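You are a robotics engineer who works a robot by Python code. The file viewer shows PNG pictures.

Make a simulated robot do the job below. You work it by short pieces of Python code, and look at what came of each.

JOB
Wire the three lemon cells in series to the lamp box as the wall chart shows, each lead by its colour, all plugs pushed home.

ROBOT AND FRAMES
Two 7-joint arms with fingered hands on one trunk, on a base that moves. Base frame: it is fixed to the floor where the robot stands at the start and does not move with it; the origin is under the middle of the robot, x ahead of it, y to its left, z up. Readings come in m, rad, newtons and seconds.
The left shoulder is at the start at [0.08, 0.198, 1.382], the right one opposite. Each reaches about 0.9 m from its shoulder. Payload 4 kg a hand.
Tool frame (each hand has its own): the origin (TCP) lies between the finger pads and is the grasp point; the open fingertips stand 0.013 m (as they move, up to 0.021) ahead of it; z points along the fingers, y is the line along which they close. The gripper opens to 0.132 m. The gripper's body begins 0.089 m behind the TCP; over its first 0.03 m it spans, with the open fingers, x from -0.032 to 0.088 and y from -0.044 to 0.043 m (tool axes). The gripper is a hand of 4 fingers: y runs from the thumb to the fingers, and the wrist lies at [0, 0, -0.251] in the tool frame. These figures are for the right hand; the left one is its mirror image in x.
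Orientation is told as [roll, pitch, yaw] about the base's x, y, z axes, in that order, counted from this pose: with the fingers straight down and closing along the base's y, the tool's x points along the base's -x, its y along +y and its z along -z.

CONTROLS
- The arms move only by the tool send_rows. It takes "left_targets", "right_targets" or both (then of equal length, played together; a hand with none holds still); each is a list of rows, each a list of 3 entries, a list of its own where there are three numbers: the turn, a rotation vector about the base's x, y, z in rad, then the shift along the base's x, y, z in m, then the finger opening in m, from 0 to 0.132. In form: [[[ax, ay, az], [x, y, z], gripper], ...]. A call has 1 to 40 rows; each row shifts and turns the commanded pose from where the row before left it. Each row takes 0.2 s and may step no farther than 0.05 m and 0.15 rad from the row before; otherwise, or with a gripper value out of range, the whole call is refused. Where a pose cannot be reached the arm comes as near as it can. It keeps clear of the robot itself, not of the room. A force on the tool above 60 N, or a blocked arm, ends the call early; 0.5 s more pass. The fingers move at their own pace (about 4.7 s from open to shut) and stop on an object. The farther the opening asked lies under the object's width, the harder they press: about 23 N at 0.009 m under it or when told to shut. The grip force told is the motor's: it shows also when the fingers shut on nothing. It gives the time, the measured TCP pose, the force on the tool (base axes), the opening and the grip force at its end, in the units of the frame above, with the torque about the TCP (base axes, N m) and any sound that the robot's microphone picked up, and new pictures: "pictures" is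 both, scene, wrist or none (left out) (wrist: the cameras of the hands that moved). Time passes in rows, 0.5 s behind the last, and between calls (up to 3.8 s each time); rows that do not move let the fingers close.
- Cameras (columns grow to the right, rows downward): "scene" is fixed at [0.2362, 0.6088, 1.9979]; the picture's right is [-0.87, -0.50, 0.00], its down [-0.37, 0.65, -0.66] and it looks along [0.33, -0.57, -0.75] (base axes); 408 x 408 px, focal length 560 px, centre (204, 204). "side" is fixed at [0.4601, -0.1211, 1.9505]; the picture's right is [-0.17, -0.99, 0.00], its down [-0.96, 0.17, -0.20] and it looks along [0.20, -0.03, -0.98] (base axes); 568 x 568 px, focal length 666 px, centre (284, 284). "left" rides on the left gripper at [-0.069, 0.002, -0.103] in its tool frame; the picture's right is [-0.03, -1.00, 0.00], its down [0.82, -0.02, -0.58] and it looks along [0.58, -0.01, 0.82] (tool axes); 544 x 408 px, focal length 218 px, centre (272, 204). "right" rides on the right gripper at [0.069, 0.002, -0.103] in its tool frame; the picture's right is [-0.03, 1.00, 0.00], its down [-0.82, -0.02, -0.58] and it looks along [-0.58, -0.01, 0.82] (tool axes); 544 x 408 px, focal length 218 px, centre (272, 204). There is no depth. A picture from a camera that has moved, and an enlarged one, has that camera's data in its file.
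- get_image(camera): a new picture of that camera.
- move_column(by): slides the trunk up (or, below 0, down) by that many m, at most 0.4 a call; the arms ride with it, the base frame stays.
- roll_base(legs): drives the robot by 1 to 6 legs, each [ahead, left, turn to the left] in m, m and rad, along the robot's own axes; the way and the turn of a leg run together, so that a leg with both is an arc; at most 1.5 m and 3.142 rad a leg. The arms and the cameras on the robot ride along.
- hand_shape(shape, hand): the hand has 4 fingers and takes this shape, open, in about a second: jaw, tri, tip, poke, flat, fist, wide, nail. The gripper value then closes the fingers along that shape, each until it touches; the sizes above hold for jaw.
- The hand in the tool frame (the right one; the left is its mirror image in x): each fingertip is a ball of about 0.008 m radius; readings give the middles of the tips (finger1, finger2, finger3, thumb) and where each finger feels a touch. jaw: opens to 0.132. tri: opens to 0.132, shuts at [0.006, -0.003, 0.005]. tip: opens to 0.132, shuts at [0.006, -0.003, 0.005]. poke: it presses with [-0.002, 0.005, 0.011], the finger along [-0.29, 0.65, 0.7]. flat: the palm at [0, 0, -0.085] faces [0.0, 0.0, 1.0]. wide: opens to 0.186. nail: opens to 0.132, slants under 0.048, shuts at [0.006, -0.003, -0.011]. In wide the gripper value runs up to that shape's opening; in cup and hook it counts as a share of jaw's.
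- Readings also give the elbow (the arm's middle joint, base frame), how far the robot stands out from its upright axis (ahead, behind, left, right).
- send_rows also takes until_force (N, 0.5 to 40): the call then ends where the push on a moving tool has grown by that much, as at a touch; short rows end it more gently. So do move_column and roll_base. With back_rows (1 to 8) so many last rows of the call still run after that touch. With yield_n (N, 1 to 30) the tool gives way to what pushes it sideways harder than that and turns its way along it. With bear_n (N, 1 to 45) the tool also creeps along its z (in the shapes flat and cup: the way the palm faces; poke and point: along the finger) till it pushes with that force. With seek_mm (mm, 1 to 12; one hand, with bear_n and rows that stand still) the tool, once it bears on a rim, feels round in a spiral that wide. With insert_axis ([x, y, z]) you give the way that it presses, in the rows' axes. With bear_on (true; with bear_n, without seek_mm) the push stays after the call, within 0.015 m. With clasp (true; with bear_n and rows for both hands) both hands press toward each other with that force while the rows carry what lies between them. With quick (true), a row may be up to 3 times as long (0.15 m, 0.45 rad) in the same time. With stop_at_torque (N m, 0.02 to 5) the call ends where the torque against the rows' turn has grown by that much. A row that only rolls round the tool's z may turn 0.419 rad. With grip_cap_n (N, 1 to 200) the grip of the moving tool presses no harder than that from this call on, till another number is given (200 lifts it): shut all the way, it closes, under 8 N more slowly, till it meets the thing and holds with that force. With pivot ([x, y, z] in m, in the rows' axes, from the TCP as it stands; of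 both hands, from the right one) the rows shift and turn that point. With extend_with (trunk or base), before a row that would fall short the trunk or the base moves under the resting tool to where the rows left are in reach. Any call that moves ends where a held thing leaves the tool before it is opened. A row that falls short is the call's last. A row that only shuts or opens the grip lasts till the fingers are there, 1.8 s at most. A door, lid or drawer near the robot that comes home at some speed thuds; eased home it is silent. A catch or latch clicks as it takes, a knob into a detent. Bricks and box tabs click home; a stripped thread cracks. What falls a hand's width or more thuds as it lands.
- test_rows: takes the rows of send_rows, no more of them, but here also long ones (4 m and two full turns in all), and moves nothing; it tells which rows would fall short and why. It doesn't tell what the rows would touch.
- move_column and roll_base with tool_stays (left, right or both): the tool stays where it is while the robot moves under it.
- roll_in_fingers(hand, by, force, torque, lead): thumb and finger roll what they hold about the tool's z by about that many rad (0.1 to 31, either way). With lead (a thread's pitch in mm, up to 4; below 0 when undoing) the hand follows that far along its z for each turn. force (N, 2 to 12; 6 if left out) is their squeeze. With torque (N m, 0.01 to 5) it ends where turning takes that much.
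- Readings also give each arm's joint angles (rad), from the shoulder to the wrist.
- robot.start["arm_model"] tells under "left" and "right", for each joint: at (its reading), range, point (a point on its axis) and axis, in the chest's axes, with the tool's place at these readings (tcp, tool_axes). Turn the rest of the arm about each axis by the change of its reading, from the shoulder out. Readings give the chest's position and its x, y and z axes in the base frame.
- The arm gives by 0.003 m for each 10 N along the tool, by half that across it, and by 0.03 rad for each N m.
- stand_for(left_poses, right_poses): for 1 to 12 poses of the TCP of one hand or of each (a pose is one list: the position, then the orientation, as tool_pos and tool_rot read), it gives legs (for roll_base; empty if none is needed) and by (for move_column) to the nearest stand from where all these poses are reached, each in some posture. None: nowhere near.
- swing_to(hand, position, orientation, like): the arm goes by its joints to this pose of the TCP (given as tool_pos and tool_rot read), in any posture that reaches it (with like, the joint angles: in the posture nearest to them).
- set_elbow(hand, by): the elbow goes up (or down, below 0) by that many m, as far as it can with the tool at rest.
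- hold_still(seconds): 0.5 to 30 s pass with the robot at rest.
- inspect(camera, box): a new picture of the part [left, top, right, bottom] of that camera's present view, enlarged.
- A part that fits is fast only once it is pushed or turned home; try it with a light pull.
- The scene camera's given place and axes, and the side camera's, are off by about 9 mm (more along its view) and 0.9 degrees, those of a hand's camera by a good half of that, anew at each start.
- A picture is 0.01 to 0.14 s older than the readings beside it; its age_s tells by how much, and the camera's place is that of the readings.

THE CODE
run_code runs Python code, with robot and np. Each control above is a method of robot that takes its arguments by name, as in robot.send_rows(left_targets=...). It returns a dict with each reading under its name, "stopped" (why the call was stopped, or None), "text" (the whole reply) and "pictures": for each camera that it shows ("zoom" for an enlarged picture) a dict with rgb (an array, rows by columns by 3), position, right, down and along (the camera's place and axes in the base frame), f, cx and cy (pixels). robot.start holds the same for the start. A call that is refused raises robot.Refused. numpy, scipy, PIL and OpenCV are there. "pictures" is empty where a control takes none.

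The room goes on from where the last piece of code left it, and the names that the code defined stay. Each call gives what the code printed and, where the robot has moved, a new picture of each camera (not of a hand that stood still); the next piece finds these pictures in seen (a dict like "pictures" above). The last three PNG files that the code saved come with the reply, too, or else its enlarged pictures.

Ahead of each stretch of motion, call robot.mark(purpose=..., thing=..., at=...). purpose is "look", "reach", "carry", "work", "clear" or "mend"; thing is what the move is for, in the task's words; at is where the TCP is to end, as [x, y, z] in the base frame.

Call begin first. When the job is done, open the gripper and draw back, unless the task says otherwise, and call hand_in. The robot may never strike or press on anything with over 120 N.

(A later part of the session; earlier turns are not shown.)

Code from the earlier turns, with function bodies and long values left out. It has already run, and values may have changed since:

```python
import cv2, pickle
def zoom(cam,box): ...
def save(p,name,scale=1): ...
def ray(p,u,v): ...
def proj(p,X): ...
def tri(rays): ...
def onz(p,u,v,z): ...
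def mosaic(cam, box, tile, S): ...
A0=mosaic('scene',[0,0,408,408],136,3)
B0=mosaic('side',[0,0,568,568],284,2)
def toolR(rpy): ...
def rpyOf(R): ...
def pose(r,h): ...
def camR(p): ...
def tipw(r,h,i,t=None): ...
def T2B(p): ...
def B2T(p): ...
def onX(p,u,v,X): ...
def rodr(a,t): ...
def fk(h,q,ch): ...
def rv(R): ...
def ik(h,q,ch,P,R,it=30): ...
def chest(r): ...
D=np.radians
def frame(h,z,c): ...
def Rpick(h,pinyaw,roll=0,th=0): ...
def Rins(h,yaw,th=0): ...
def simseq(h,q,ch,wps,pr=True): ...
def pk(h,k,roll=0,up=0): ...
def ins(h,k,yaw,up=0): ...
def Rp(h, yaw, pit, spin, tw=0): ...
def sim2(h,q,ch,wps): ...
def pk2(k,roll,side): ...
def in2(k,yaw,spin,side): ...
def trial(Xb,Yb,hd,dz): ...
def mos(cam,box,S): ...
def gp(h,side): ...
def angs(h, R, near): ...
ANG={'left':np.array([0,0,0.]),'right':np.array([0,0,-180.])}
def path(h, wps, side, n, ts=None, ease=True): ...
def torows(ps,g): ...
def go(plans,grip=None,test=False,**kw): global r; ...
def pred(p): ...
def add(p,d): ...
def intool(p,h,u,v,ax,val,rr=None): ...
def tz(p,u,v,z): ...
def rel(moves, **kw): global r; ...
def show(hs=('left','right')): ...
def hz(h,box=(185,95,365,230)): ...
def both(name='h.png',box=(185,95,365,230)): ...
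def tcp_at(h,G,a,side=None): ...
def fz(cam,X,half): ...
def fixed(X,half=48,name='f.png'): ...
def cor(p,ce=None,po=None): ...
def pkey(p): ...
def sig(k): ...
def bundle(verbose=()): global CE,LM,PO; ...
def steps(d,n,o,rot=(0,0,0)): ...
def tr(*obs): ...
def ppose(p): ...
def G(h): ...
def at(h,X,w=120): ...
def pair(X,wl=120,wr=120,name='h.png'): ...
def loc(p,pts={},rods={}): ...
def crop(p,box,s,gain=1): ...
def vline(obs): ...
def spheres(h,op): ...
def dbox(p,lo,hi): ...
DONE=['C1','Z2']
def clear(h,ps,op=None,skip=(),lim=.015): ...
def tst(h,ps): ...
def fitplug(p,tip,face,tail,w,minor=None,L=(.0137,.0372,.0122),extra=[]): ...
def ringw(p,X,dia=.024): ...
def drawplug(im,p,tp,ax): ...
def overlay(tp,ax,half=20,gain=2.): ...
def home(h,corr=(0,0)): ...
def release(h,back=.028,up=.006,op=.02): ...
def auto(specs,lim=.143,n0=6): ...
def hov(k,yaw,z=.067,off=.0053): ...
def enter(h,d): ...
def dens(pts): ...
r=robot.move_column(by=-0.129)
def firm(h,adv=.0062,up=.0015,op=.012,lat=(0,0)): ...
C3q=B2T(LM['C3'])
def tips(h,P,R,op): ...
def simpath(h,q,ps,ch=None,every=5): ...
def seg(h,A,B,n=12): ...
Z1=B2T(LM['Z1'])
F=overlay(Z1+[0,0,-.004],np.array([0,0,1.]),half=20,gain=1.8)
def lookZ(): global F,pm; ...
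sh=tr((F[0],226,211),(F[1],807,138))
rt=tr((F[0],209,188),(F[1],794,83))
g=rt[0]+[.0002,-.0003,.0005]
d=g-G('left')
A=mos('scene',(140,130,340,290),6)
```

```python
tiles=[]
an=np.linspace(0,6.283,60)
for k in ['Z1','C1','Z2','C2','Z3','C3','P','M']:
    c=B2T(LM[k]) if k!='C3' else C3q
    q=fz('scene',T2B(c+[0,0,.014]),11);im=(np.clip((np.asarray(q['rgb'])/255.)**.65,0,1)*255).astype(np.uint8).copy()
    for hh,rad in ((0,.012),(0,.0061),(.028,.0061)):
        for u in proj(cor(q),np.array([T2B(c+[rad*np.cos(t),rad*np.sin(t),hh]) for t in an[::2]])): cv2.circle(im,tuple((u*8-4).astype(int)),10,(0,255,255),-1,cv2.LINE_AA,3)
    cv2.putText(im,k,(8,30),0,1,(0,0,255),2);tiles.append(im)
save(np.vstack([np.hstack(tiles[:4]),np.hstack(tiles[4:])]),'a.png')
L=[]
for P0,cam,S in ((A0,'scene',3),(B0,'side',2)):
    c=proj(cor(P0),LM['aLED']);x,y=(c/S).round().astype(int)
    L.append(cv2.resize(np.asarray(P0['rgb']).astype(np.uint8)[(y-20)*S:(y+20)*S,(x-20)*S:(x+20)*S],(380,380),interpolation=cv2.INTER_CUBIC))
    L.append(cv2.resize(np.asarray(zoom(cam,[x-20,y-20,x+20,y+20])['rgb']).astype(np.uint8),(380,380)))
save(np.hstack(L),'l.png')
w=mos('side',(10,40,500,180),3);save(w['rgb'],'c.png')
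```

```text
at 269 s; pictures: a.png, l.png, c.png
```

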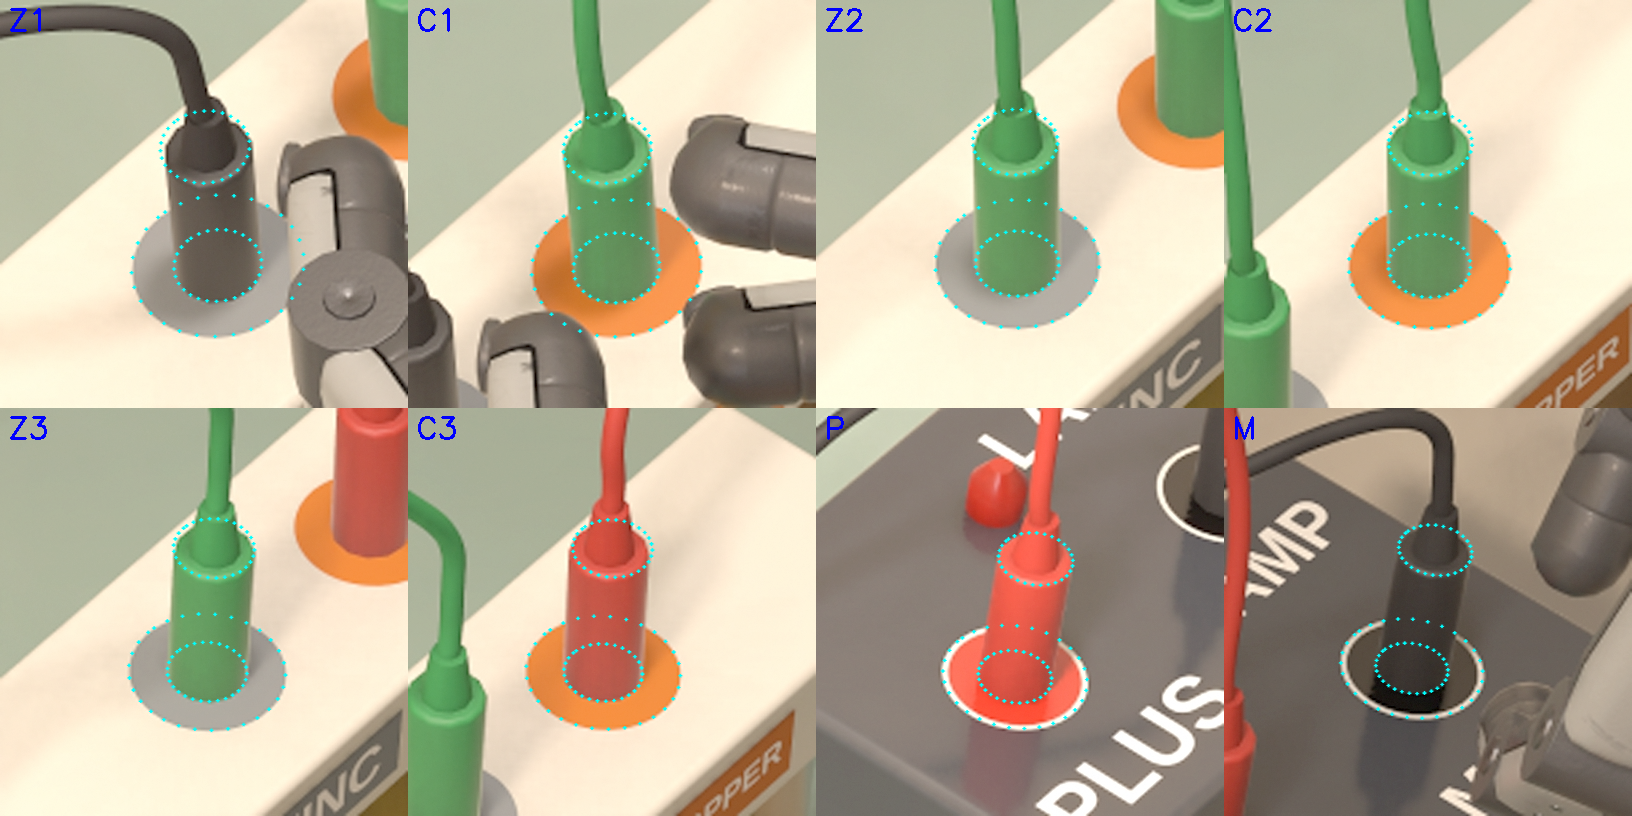

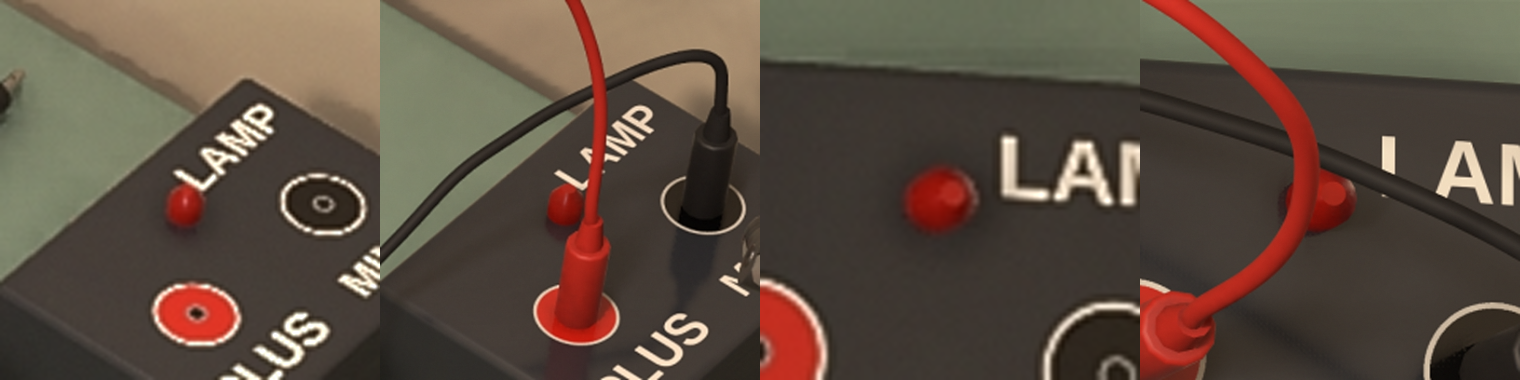

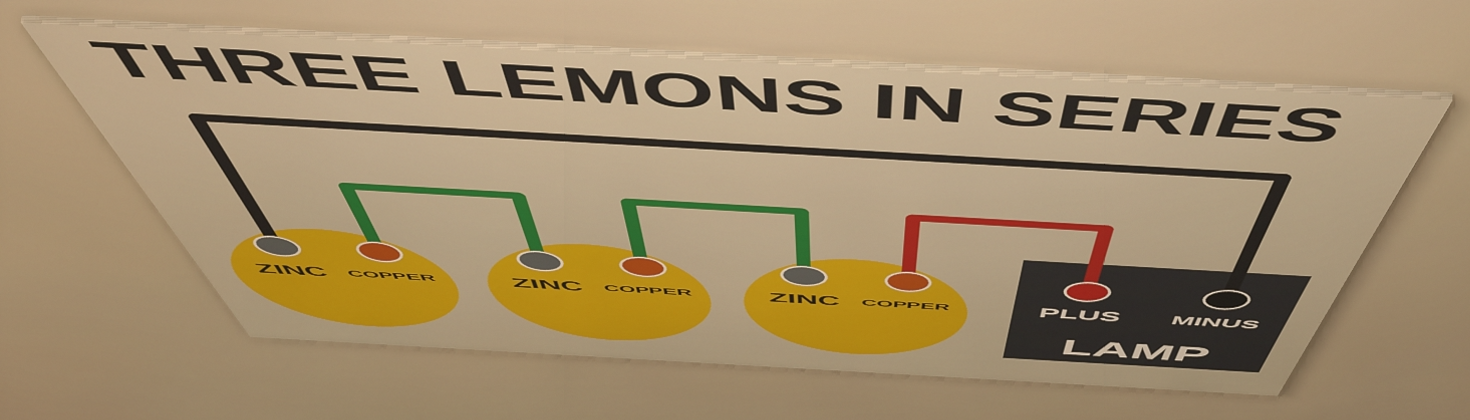

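```python
P,R=pose(r,'left');ANG['left']=np.array([8,90,0.])
gl=G('left')+[-.055,0,.05];gr=G('right')+[-.01,.0,.075]
pl=auto({'left':([(gl,[12,80,0])],None),'right':([(gr,ANG['right'])],None)},n0=7)
a={h+'_targets':torows(pl[h][0],.04) for h in pl};t=robot.test_rows(**a)['text'];print(t)
for h in pl: clear(h,pl[h][0],op=.04,lim=.05);clear(h,pl[h][0][-1:],op=.04,lim=.09)
simpath('right',np.array(r['right_joint angles']),pl['right'][0],every=7)
```

```text
rows 7
right hand would fall short: row 4, 5, 6, 7 (row 4: joint 3, 6 at its end (1 is at the shoulder); short by 0.016 m and 0.0 rad; the last pose is in reach with the trunk moved by 0.05 m; with extend_with the robot looks for a place from which the rows are in reach)
left fingertips at the last pose, as now bent (base frame): [[0.601, 0.066, 1.094], [0.595, 0.066, 1.059], [0.594, 0.028, 1.059], [0.6, 0.028, 1.095]]
right fingertips at the last pose, as now bent (base frame): [[0.451, -0.425, 1.034], [0.485, -0.417, 1.044], [0.491, -0.452, 1.053], [0.457, -0.46, 1.042]]
clear left {'bar': (0.0352, 'fing', 0), 'C1': (0.0308, 'fing', 0), 'Z1': (0.0386, 'fing', 0), 'C1Z2': (0.0301, 'fing', 0)}
clear left {'C1': (0.0829, 'fing', 0), 'Z1': (0.0862, 'fing', 0), 'C1Z2': (0.075, 'fing', 0)}
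clear right {'box': (0.0487, 'fing', 0), 'M': (0.0222, 'fing', 0), 'P': (0.0446, 'fing', 0)}
clear right {'rwall': (0.0617, 'fing', 0), 'M': (0.0595, 'fing', 0), 'P': (0.066, 'fing', 0)}
0 [ 0.39 -0.64  1.57  1.46  2.06  2.68 -0.37] 0.0 elb [-0.57 -0.61  0.16] wr [-0.35 -0.7   0.36]
3 [ 0.4  -0.63  1.66  1.42  1.9   2.86 -0.54] 0.0016 elb [-0.56 -0.61  0.17] wr [-0.36 -0.7   0.38]
4 [ 0.41 -0.63  1.66  1.44  1.9   2.86 -0.53] 0.0113 elb [-0.56 -0.61  0.17] wr [-0.36 -0.7   0.39]
5 [ 0.41 -0.63  1.66  1.46  1.91  2.86 -0.53] 0.0209 elb [-0.56 -0.61  0.17] wr [-0.37 -0.7   0.39]
6 [ 0.41 -0.63  1.66  1.48  1.91  2.86 -0.53] 0.0286 elb [-0.56 -0.61  0.17] wr [-0.37 -0.7   0.4 ]
7 [ 0.42 -0.63  1.66  1.49  1.92  2.86 -0.53] 0.0325 elb [-0.56 -0.61  0.17] wr [-0.37 -0.7   0.4 ]
at 269 s; pictures: scene, side
```

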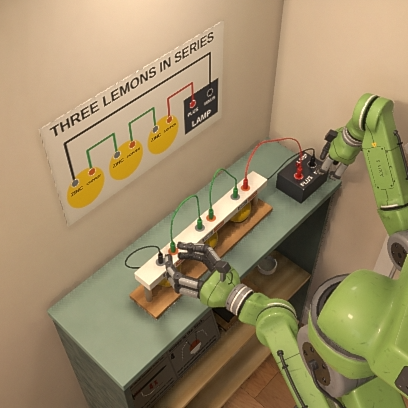

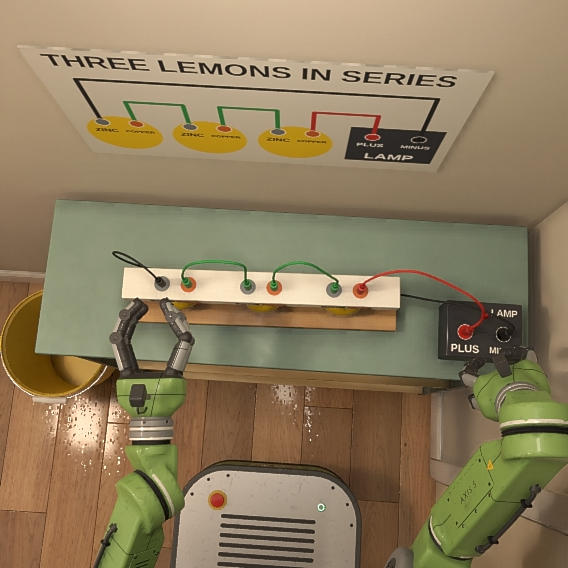

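```python
gl=G('left')+[-.06,0,.08];AL=[12,75,0];good=None
for dg,ar in (([-.02,.01,.11],[-15,50,-140]),([-.01,.01,.11],[-20,50,-140]),([-.01,.0,.10],[-25,45,-135]),([0,.0,.11],[-25,55,-140])):
    gr=G('right')+dg
    pl=auto({'left':([(gl,AL)],None),'right':([(gr,ar)],None)},n0=9)
    t=robot.test_rows(**{h+'_targets':torows(pl[h][0],.05) for h in pl})['text'].split('\n')[0];print(dg,ar,t)
    if 'every row' in t:
        c=min(clear(h,pl[h][0],op=.05,lim=.05) for h in pl)
        for h in pl: clear(h,pl[h][0][-1:],op=.06,lim=.12)
        simpath('right',np.array(r['right_joint angles']),pl['right'][0],every=9)
        if c>.015: good=(gr,ar);break
if good:
    robot.mark(purpose='clear',thing='wired lemon cells and lamp box',at=tcp_at('left',gl,AL))
    go(pl,{h:np.linspace(.025,.06,len(pl[h][0])-1) for h in pl})
    A=mos('scene',(110,110,350,310),5);save(np.clip(A['rgb']*1.15,0,255).astype(np.uint8),'a.png')
```

```text
rows 9
[-0.02, 0.01, 0.11] [-15, 50, -140] every row is in reach
clear left {'bar': (0.0351, 'fing', 0), 'C1': (0.0296, 'fing', 0), 'Z1': (0.0413, 'fing', 0), 'C1Z2': (0.0288, 'fing', 0)}
clear right {'box': (0.0483, 'fing', 0), 'M': (0.0207, 'fing', 0), 'P': (0.0468, 'fing', 0)}
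clear left {'C1': (0.0902, 'fing', 0), 'Z1': (0.0969, 'fing', 0), 'C1Z2': (0.0791, 'fing', 0)}
clear right {'rwall': (0.0723, 'fing', 0), 'M': (0.1151, 'fing', 0), 'P': (0.1001, 'fing', 0)}
0 [ 0.39 -0.64  1.57  1.46  2.06  2.68 -0.37] 0.0 elb [-0.57 -0.61  0.16] wr [-0.35 -0.7   0.36]
9 [ 0.48 -0.64  1.31  2.14  2.32  2.53 -0.21] 0.0001 elb [-0.59 -0.6   0.12] wr [-0.47 -0.67  0.4 ]
t 272.3 chest z 1.2124 []
left G [-0.2669 -0.2271  0.2385] rot err [ 0.003 -0.006 -0.001] F [ 0.1  0.2 -0.4] T [-0.01 -0.   -0.01] open 0.059 0.1 q [-0.64 -1.04  1.17  2.29  1.82  1.6  -1.51]
    [[-0.0183, 0.0387, 0.0056], [0.0181, 0.0365, 0.0056], [0.019, -0.0376, 0.0049], [-0.0187, -0.0377, 0.0061]] {}
right G [-0.2947 -0.7259  0.2241] rot err [-0.    -0.001 -0.006] F [ 0.9 -0.3  0.1] T [ 0.03 -0.   -0.02] open 0.0597 0.0 q [ 0.48 -0.64  1.33  2.13  2.3   2.56 -0.23]
    [[0.0185, 0.0382, 0.0052], [-0.0188, 0.0383, 0.0045], [-0.0182, -0.0385, 0.0054], [0.0183, -0.0378, 0.0058]] {}
at 272 s; pictures: scene, right, left, side, a.png
```

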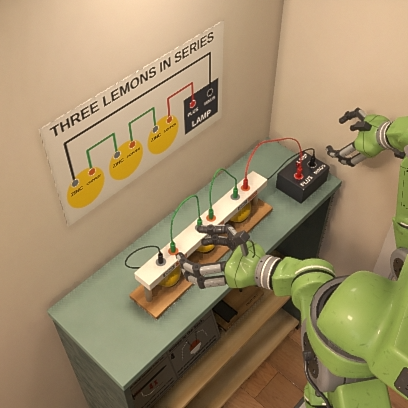

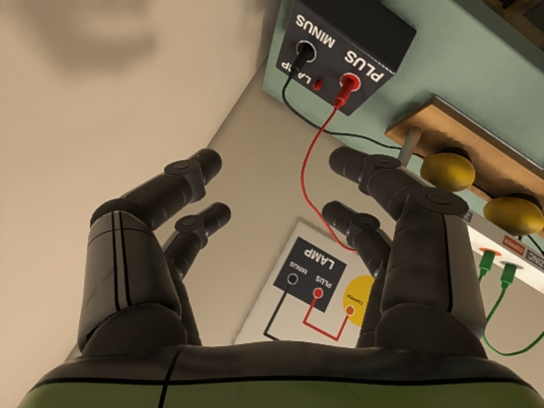

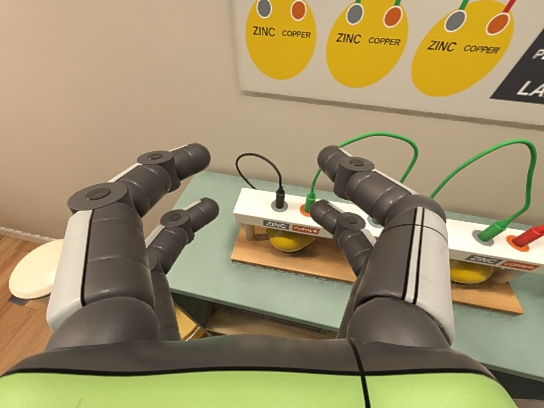

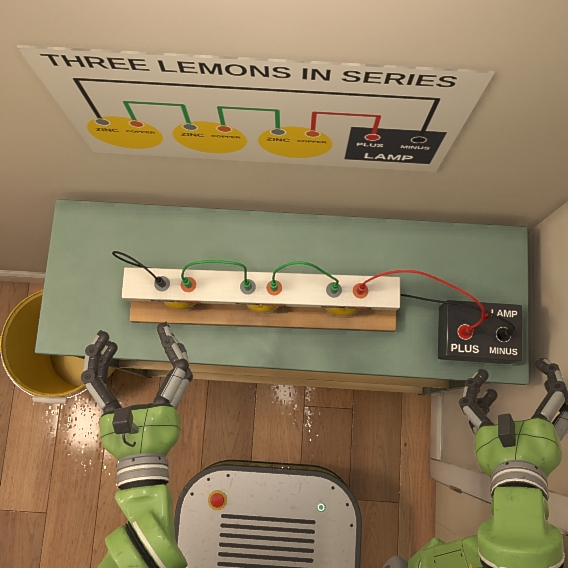

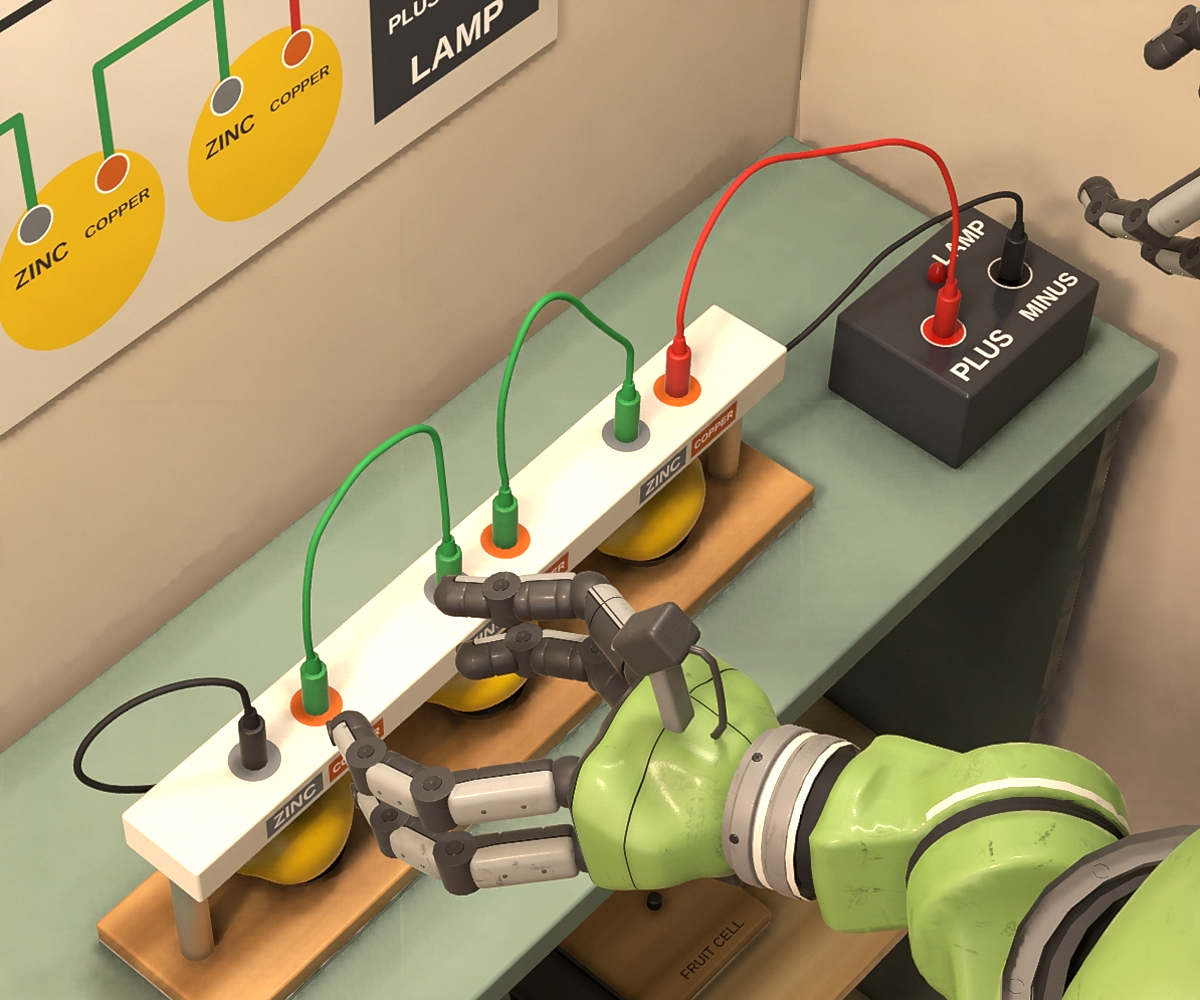

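Request:
hand_in()

```text
Handed in.
```

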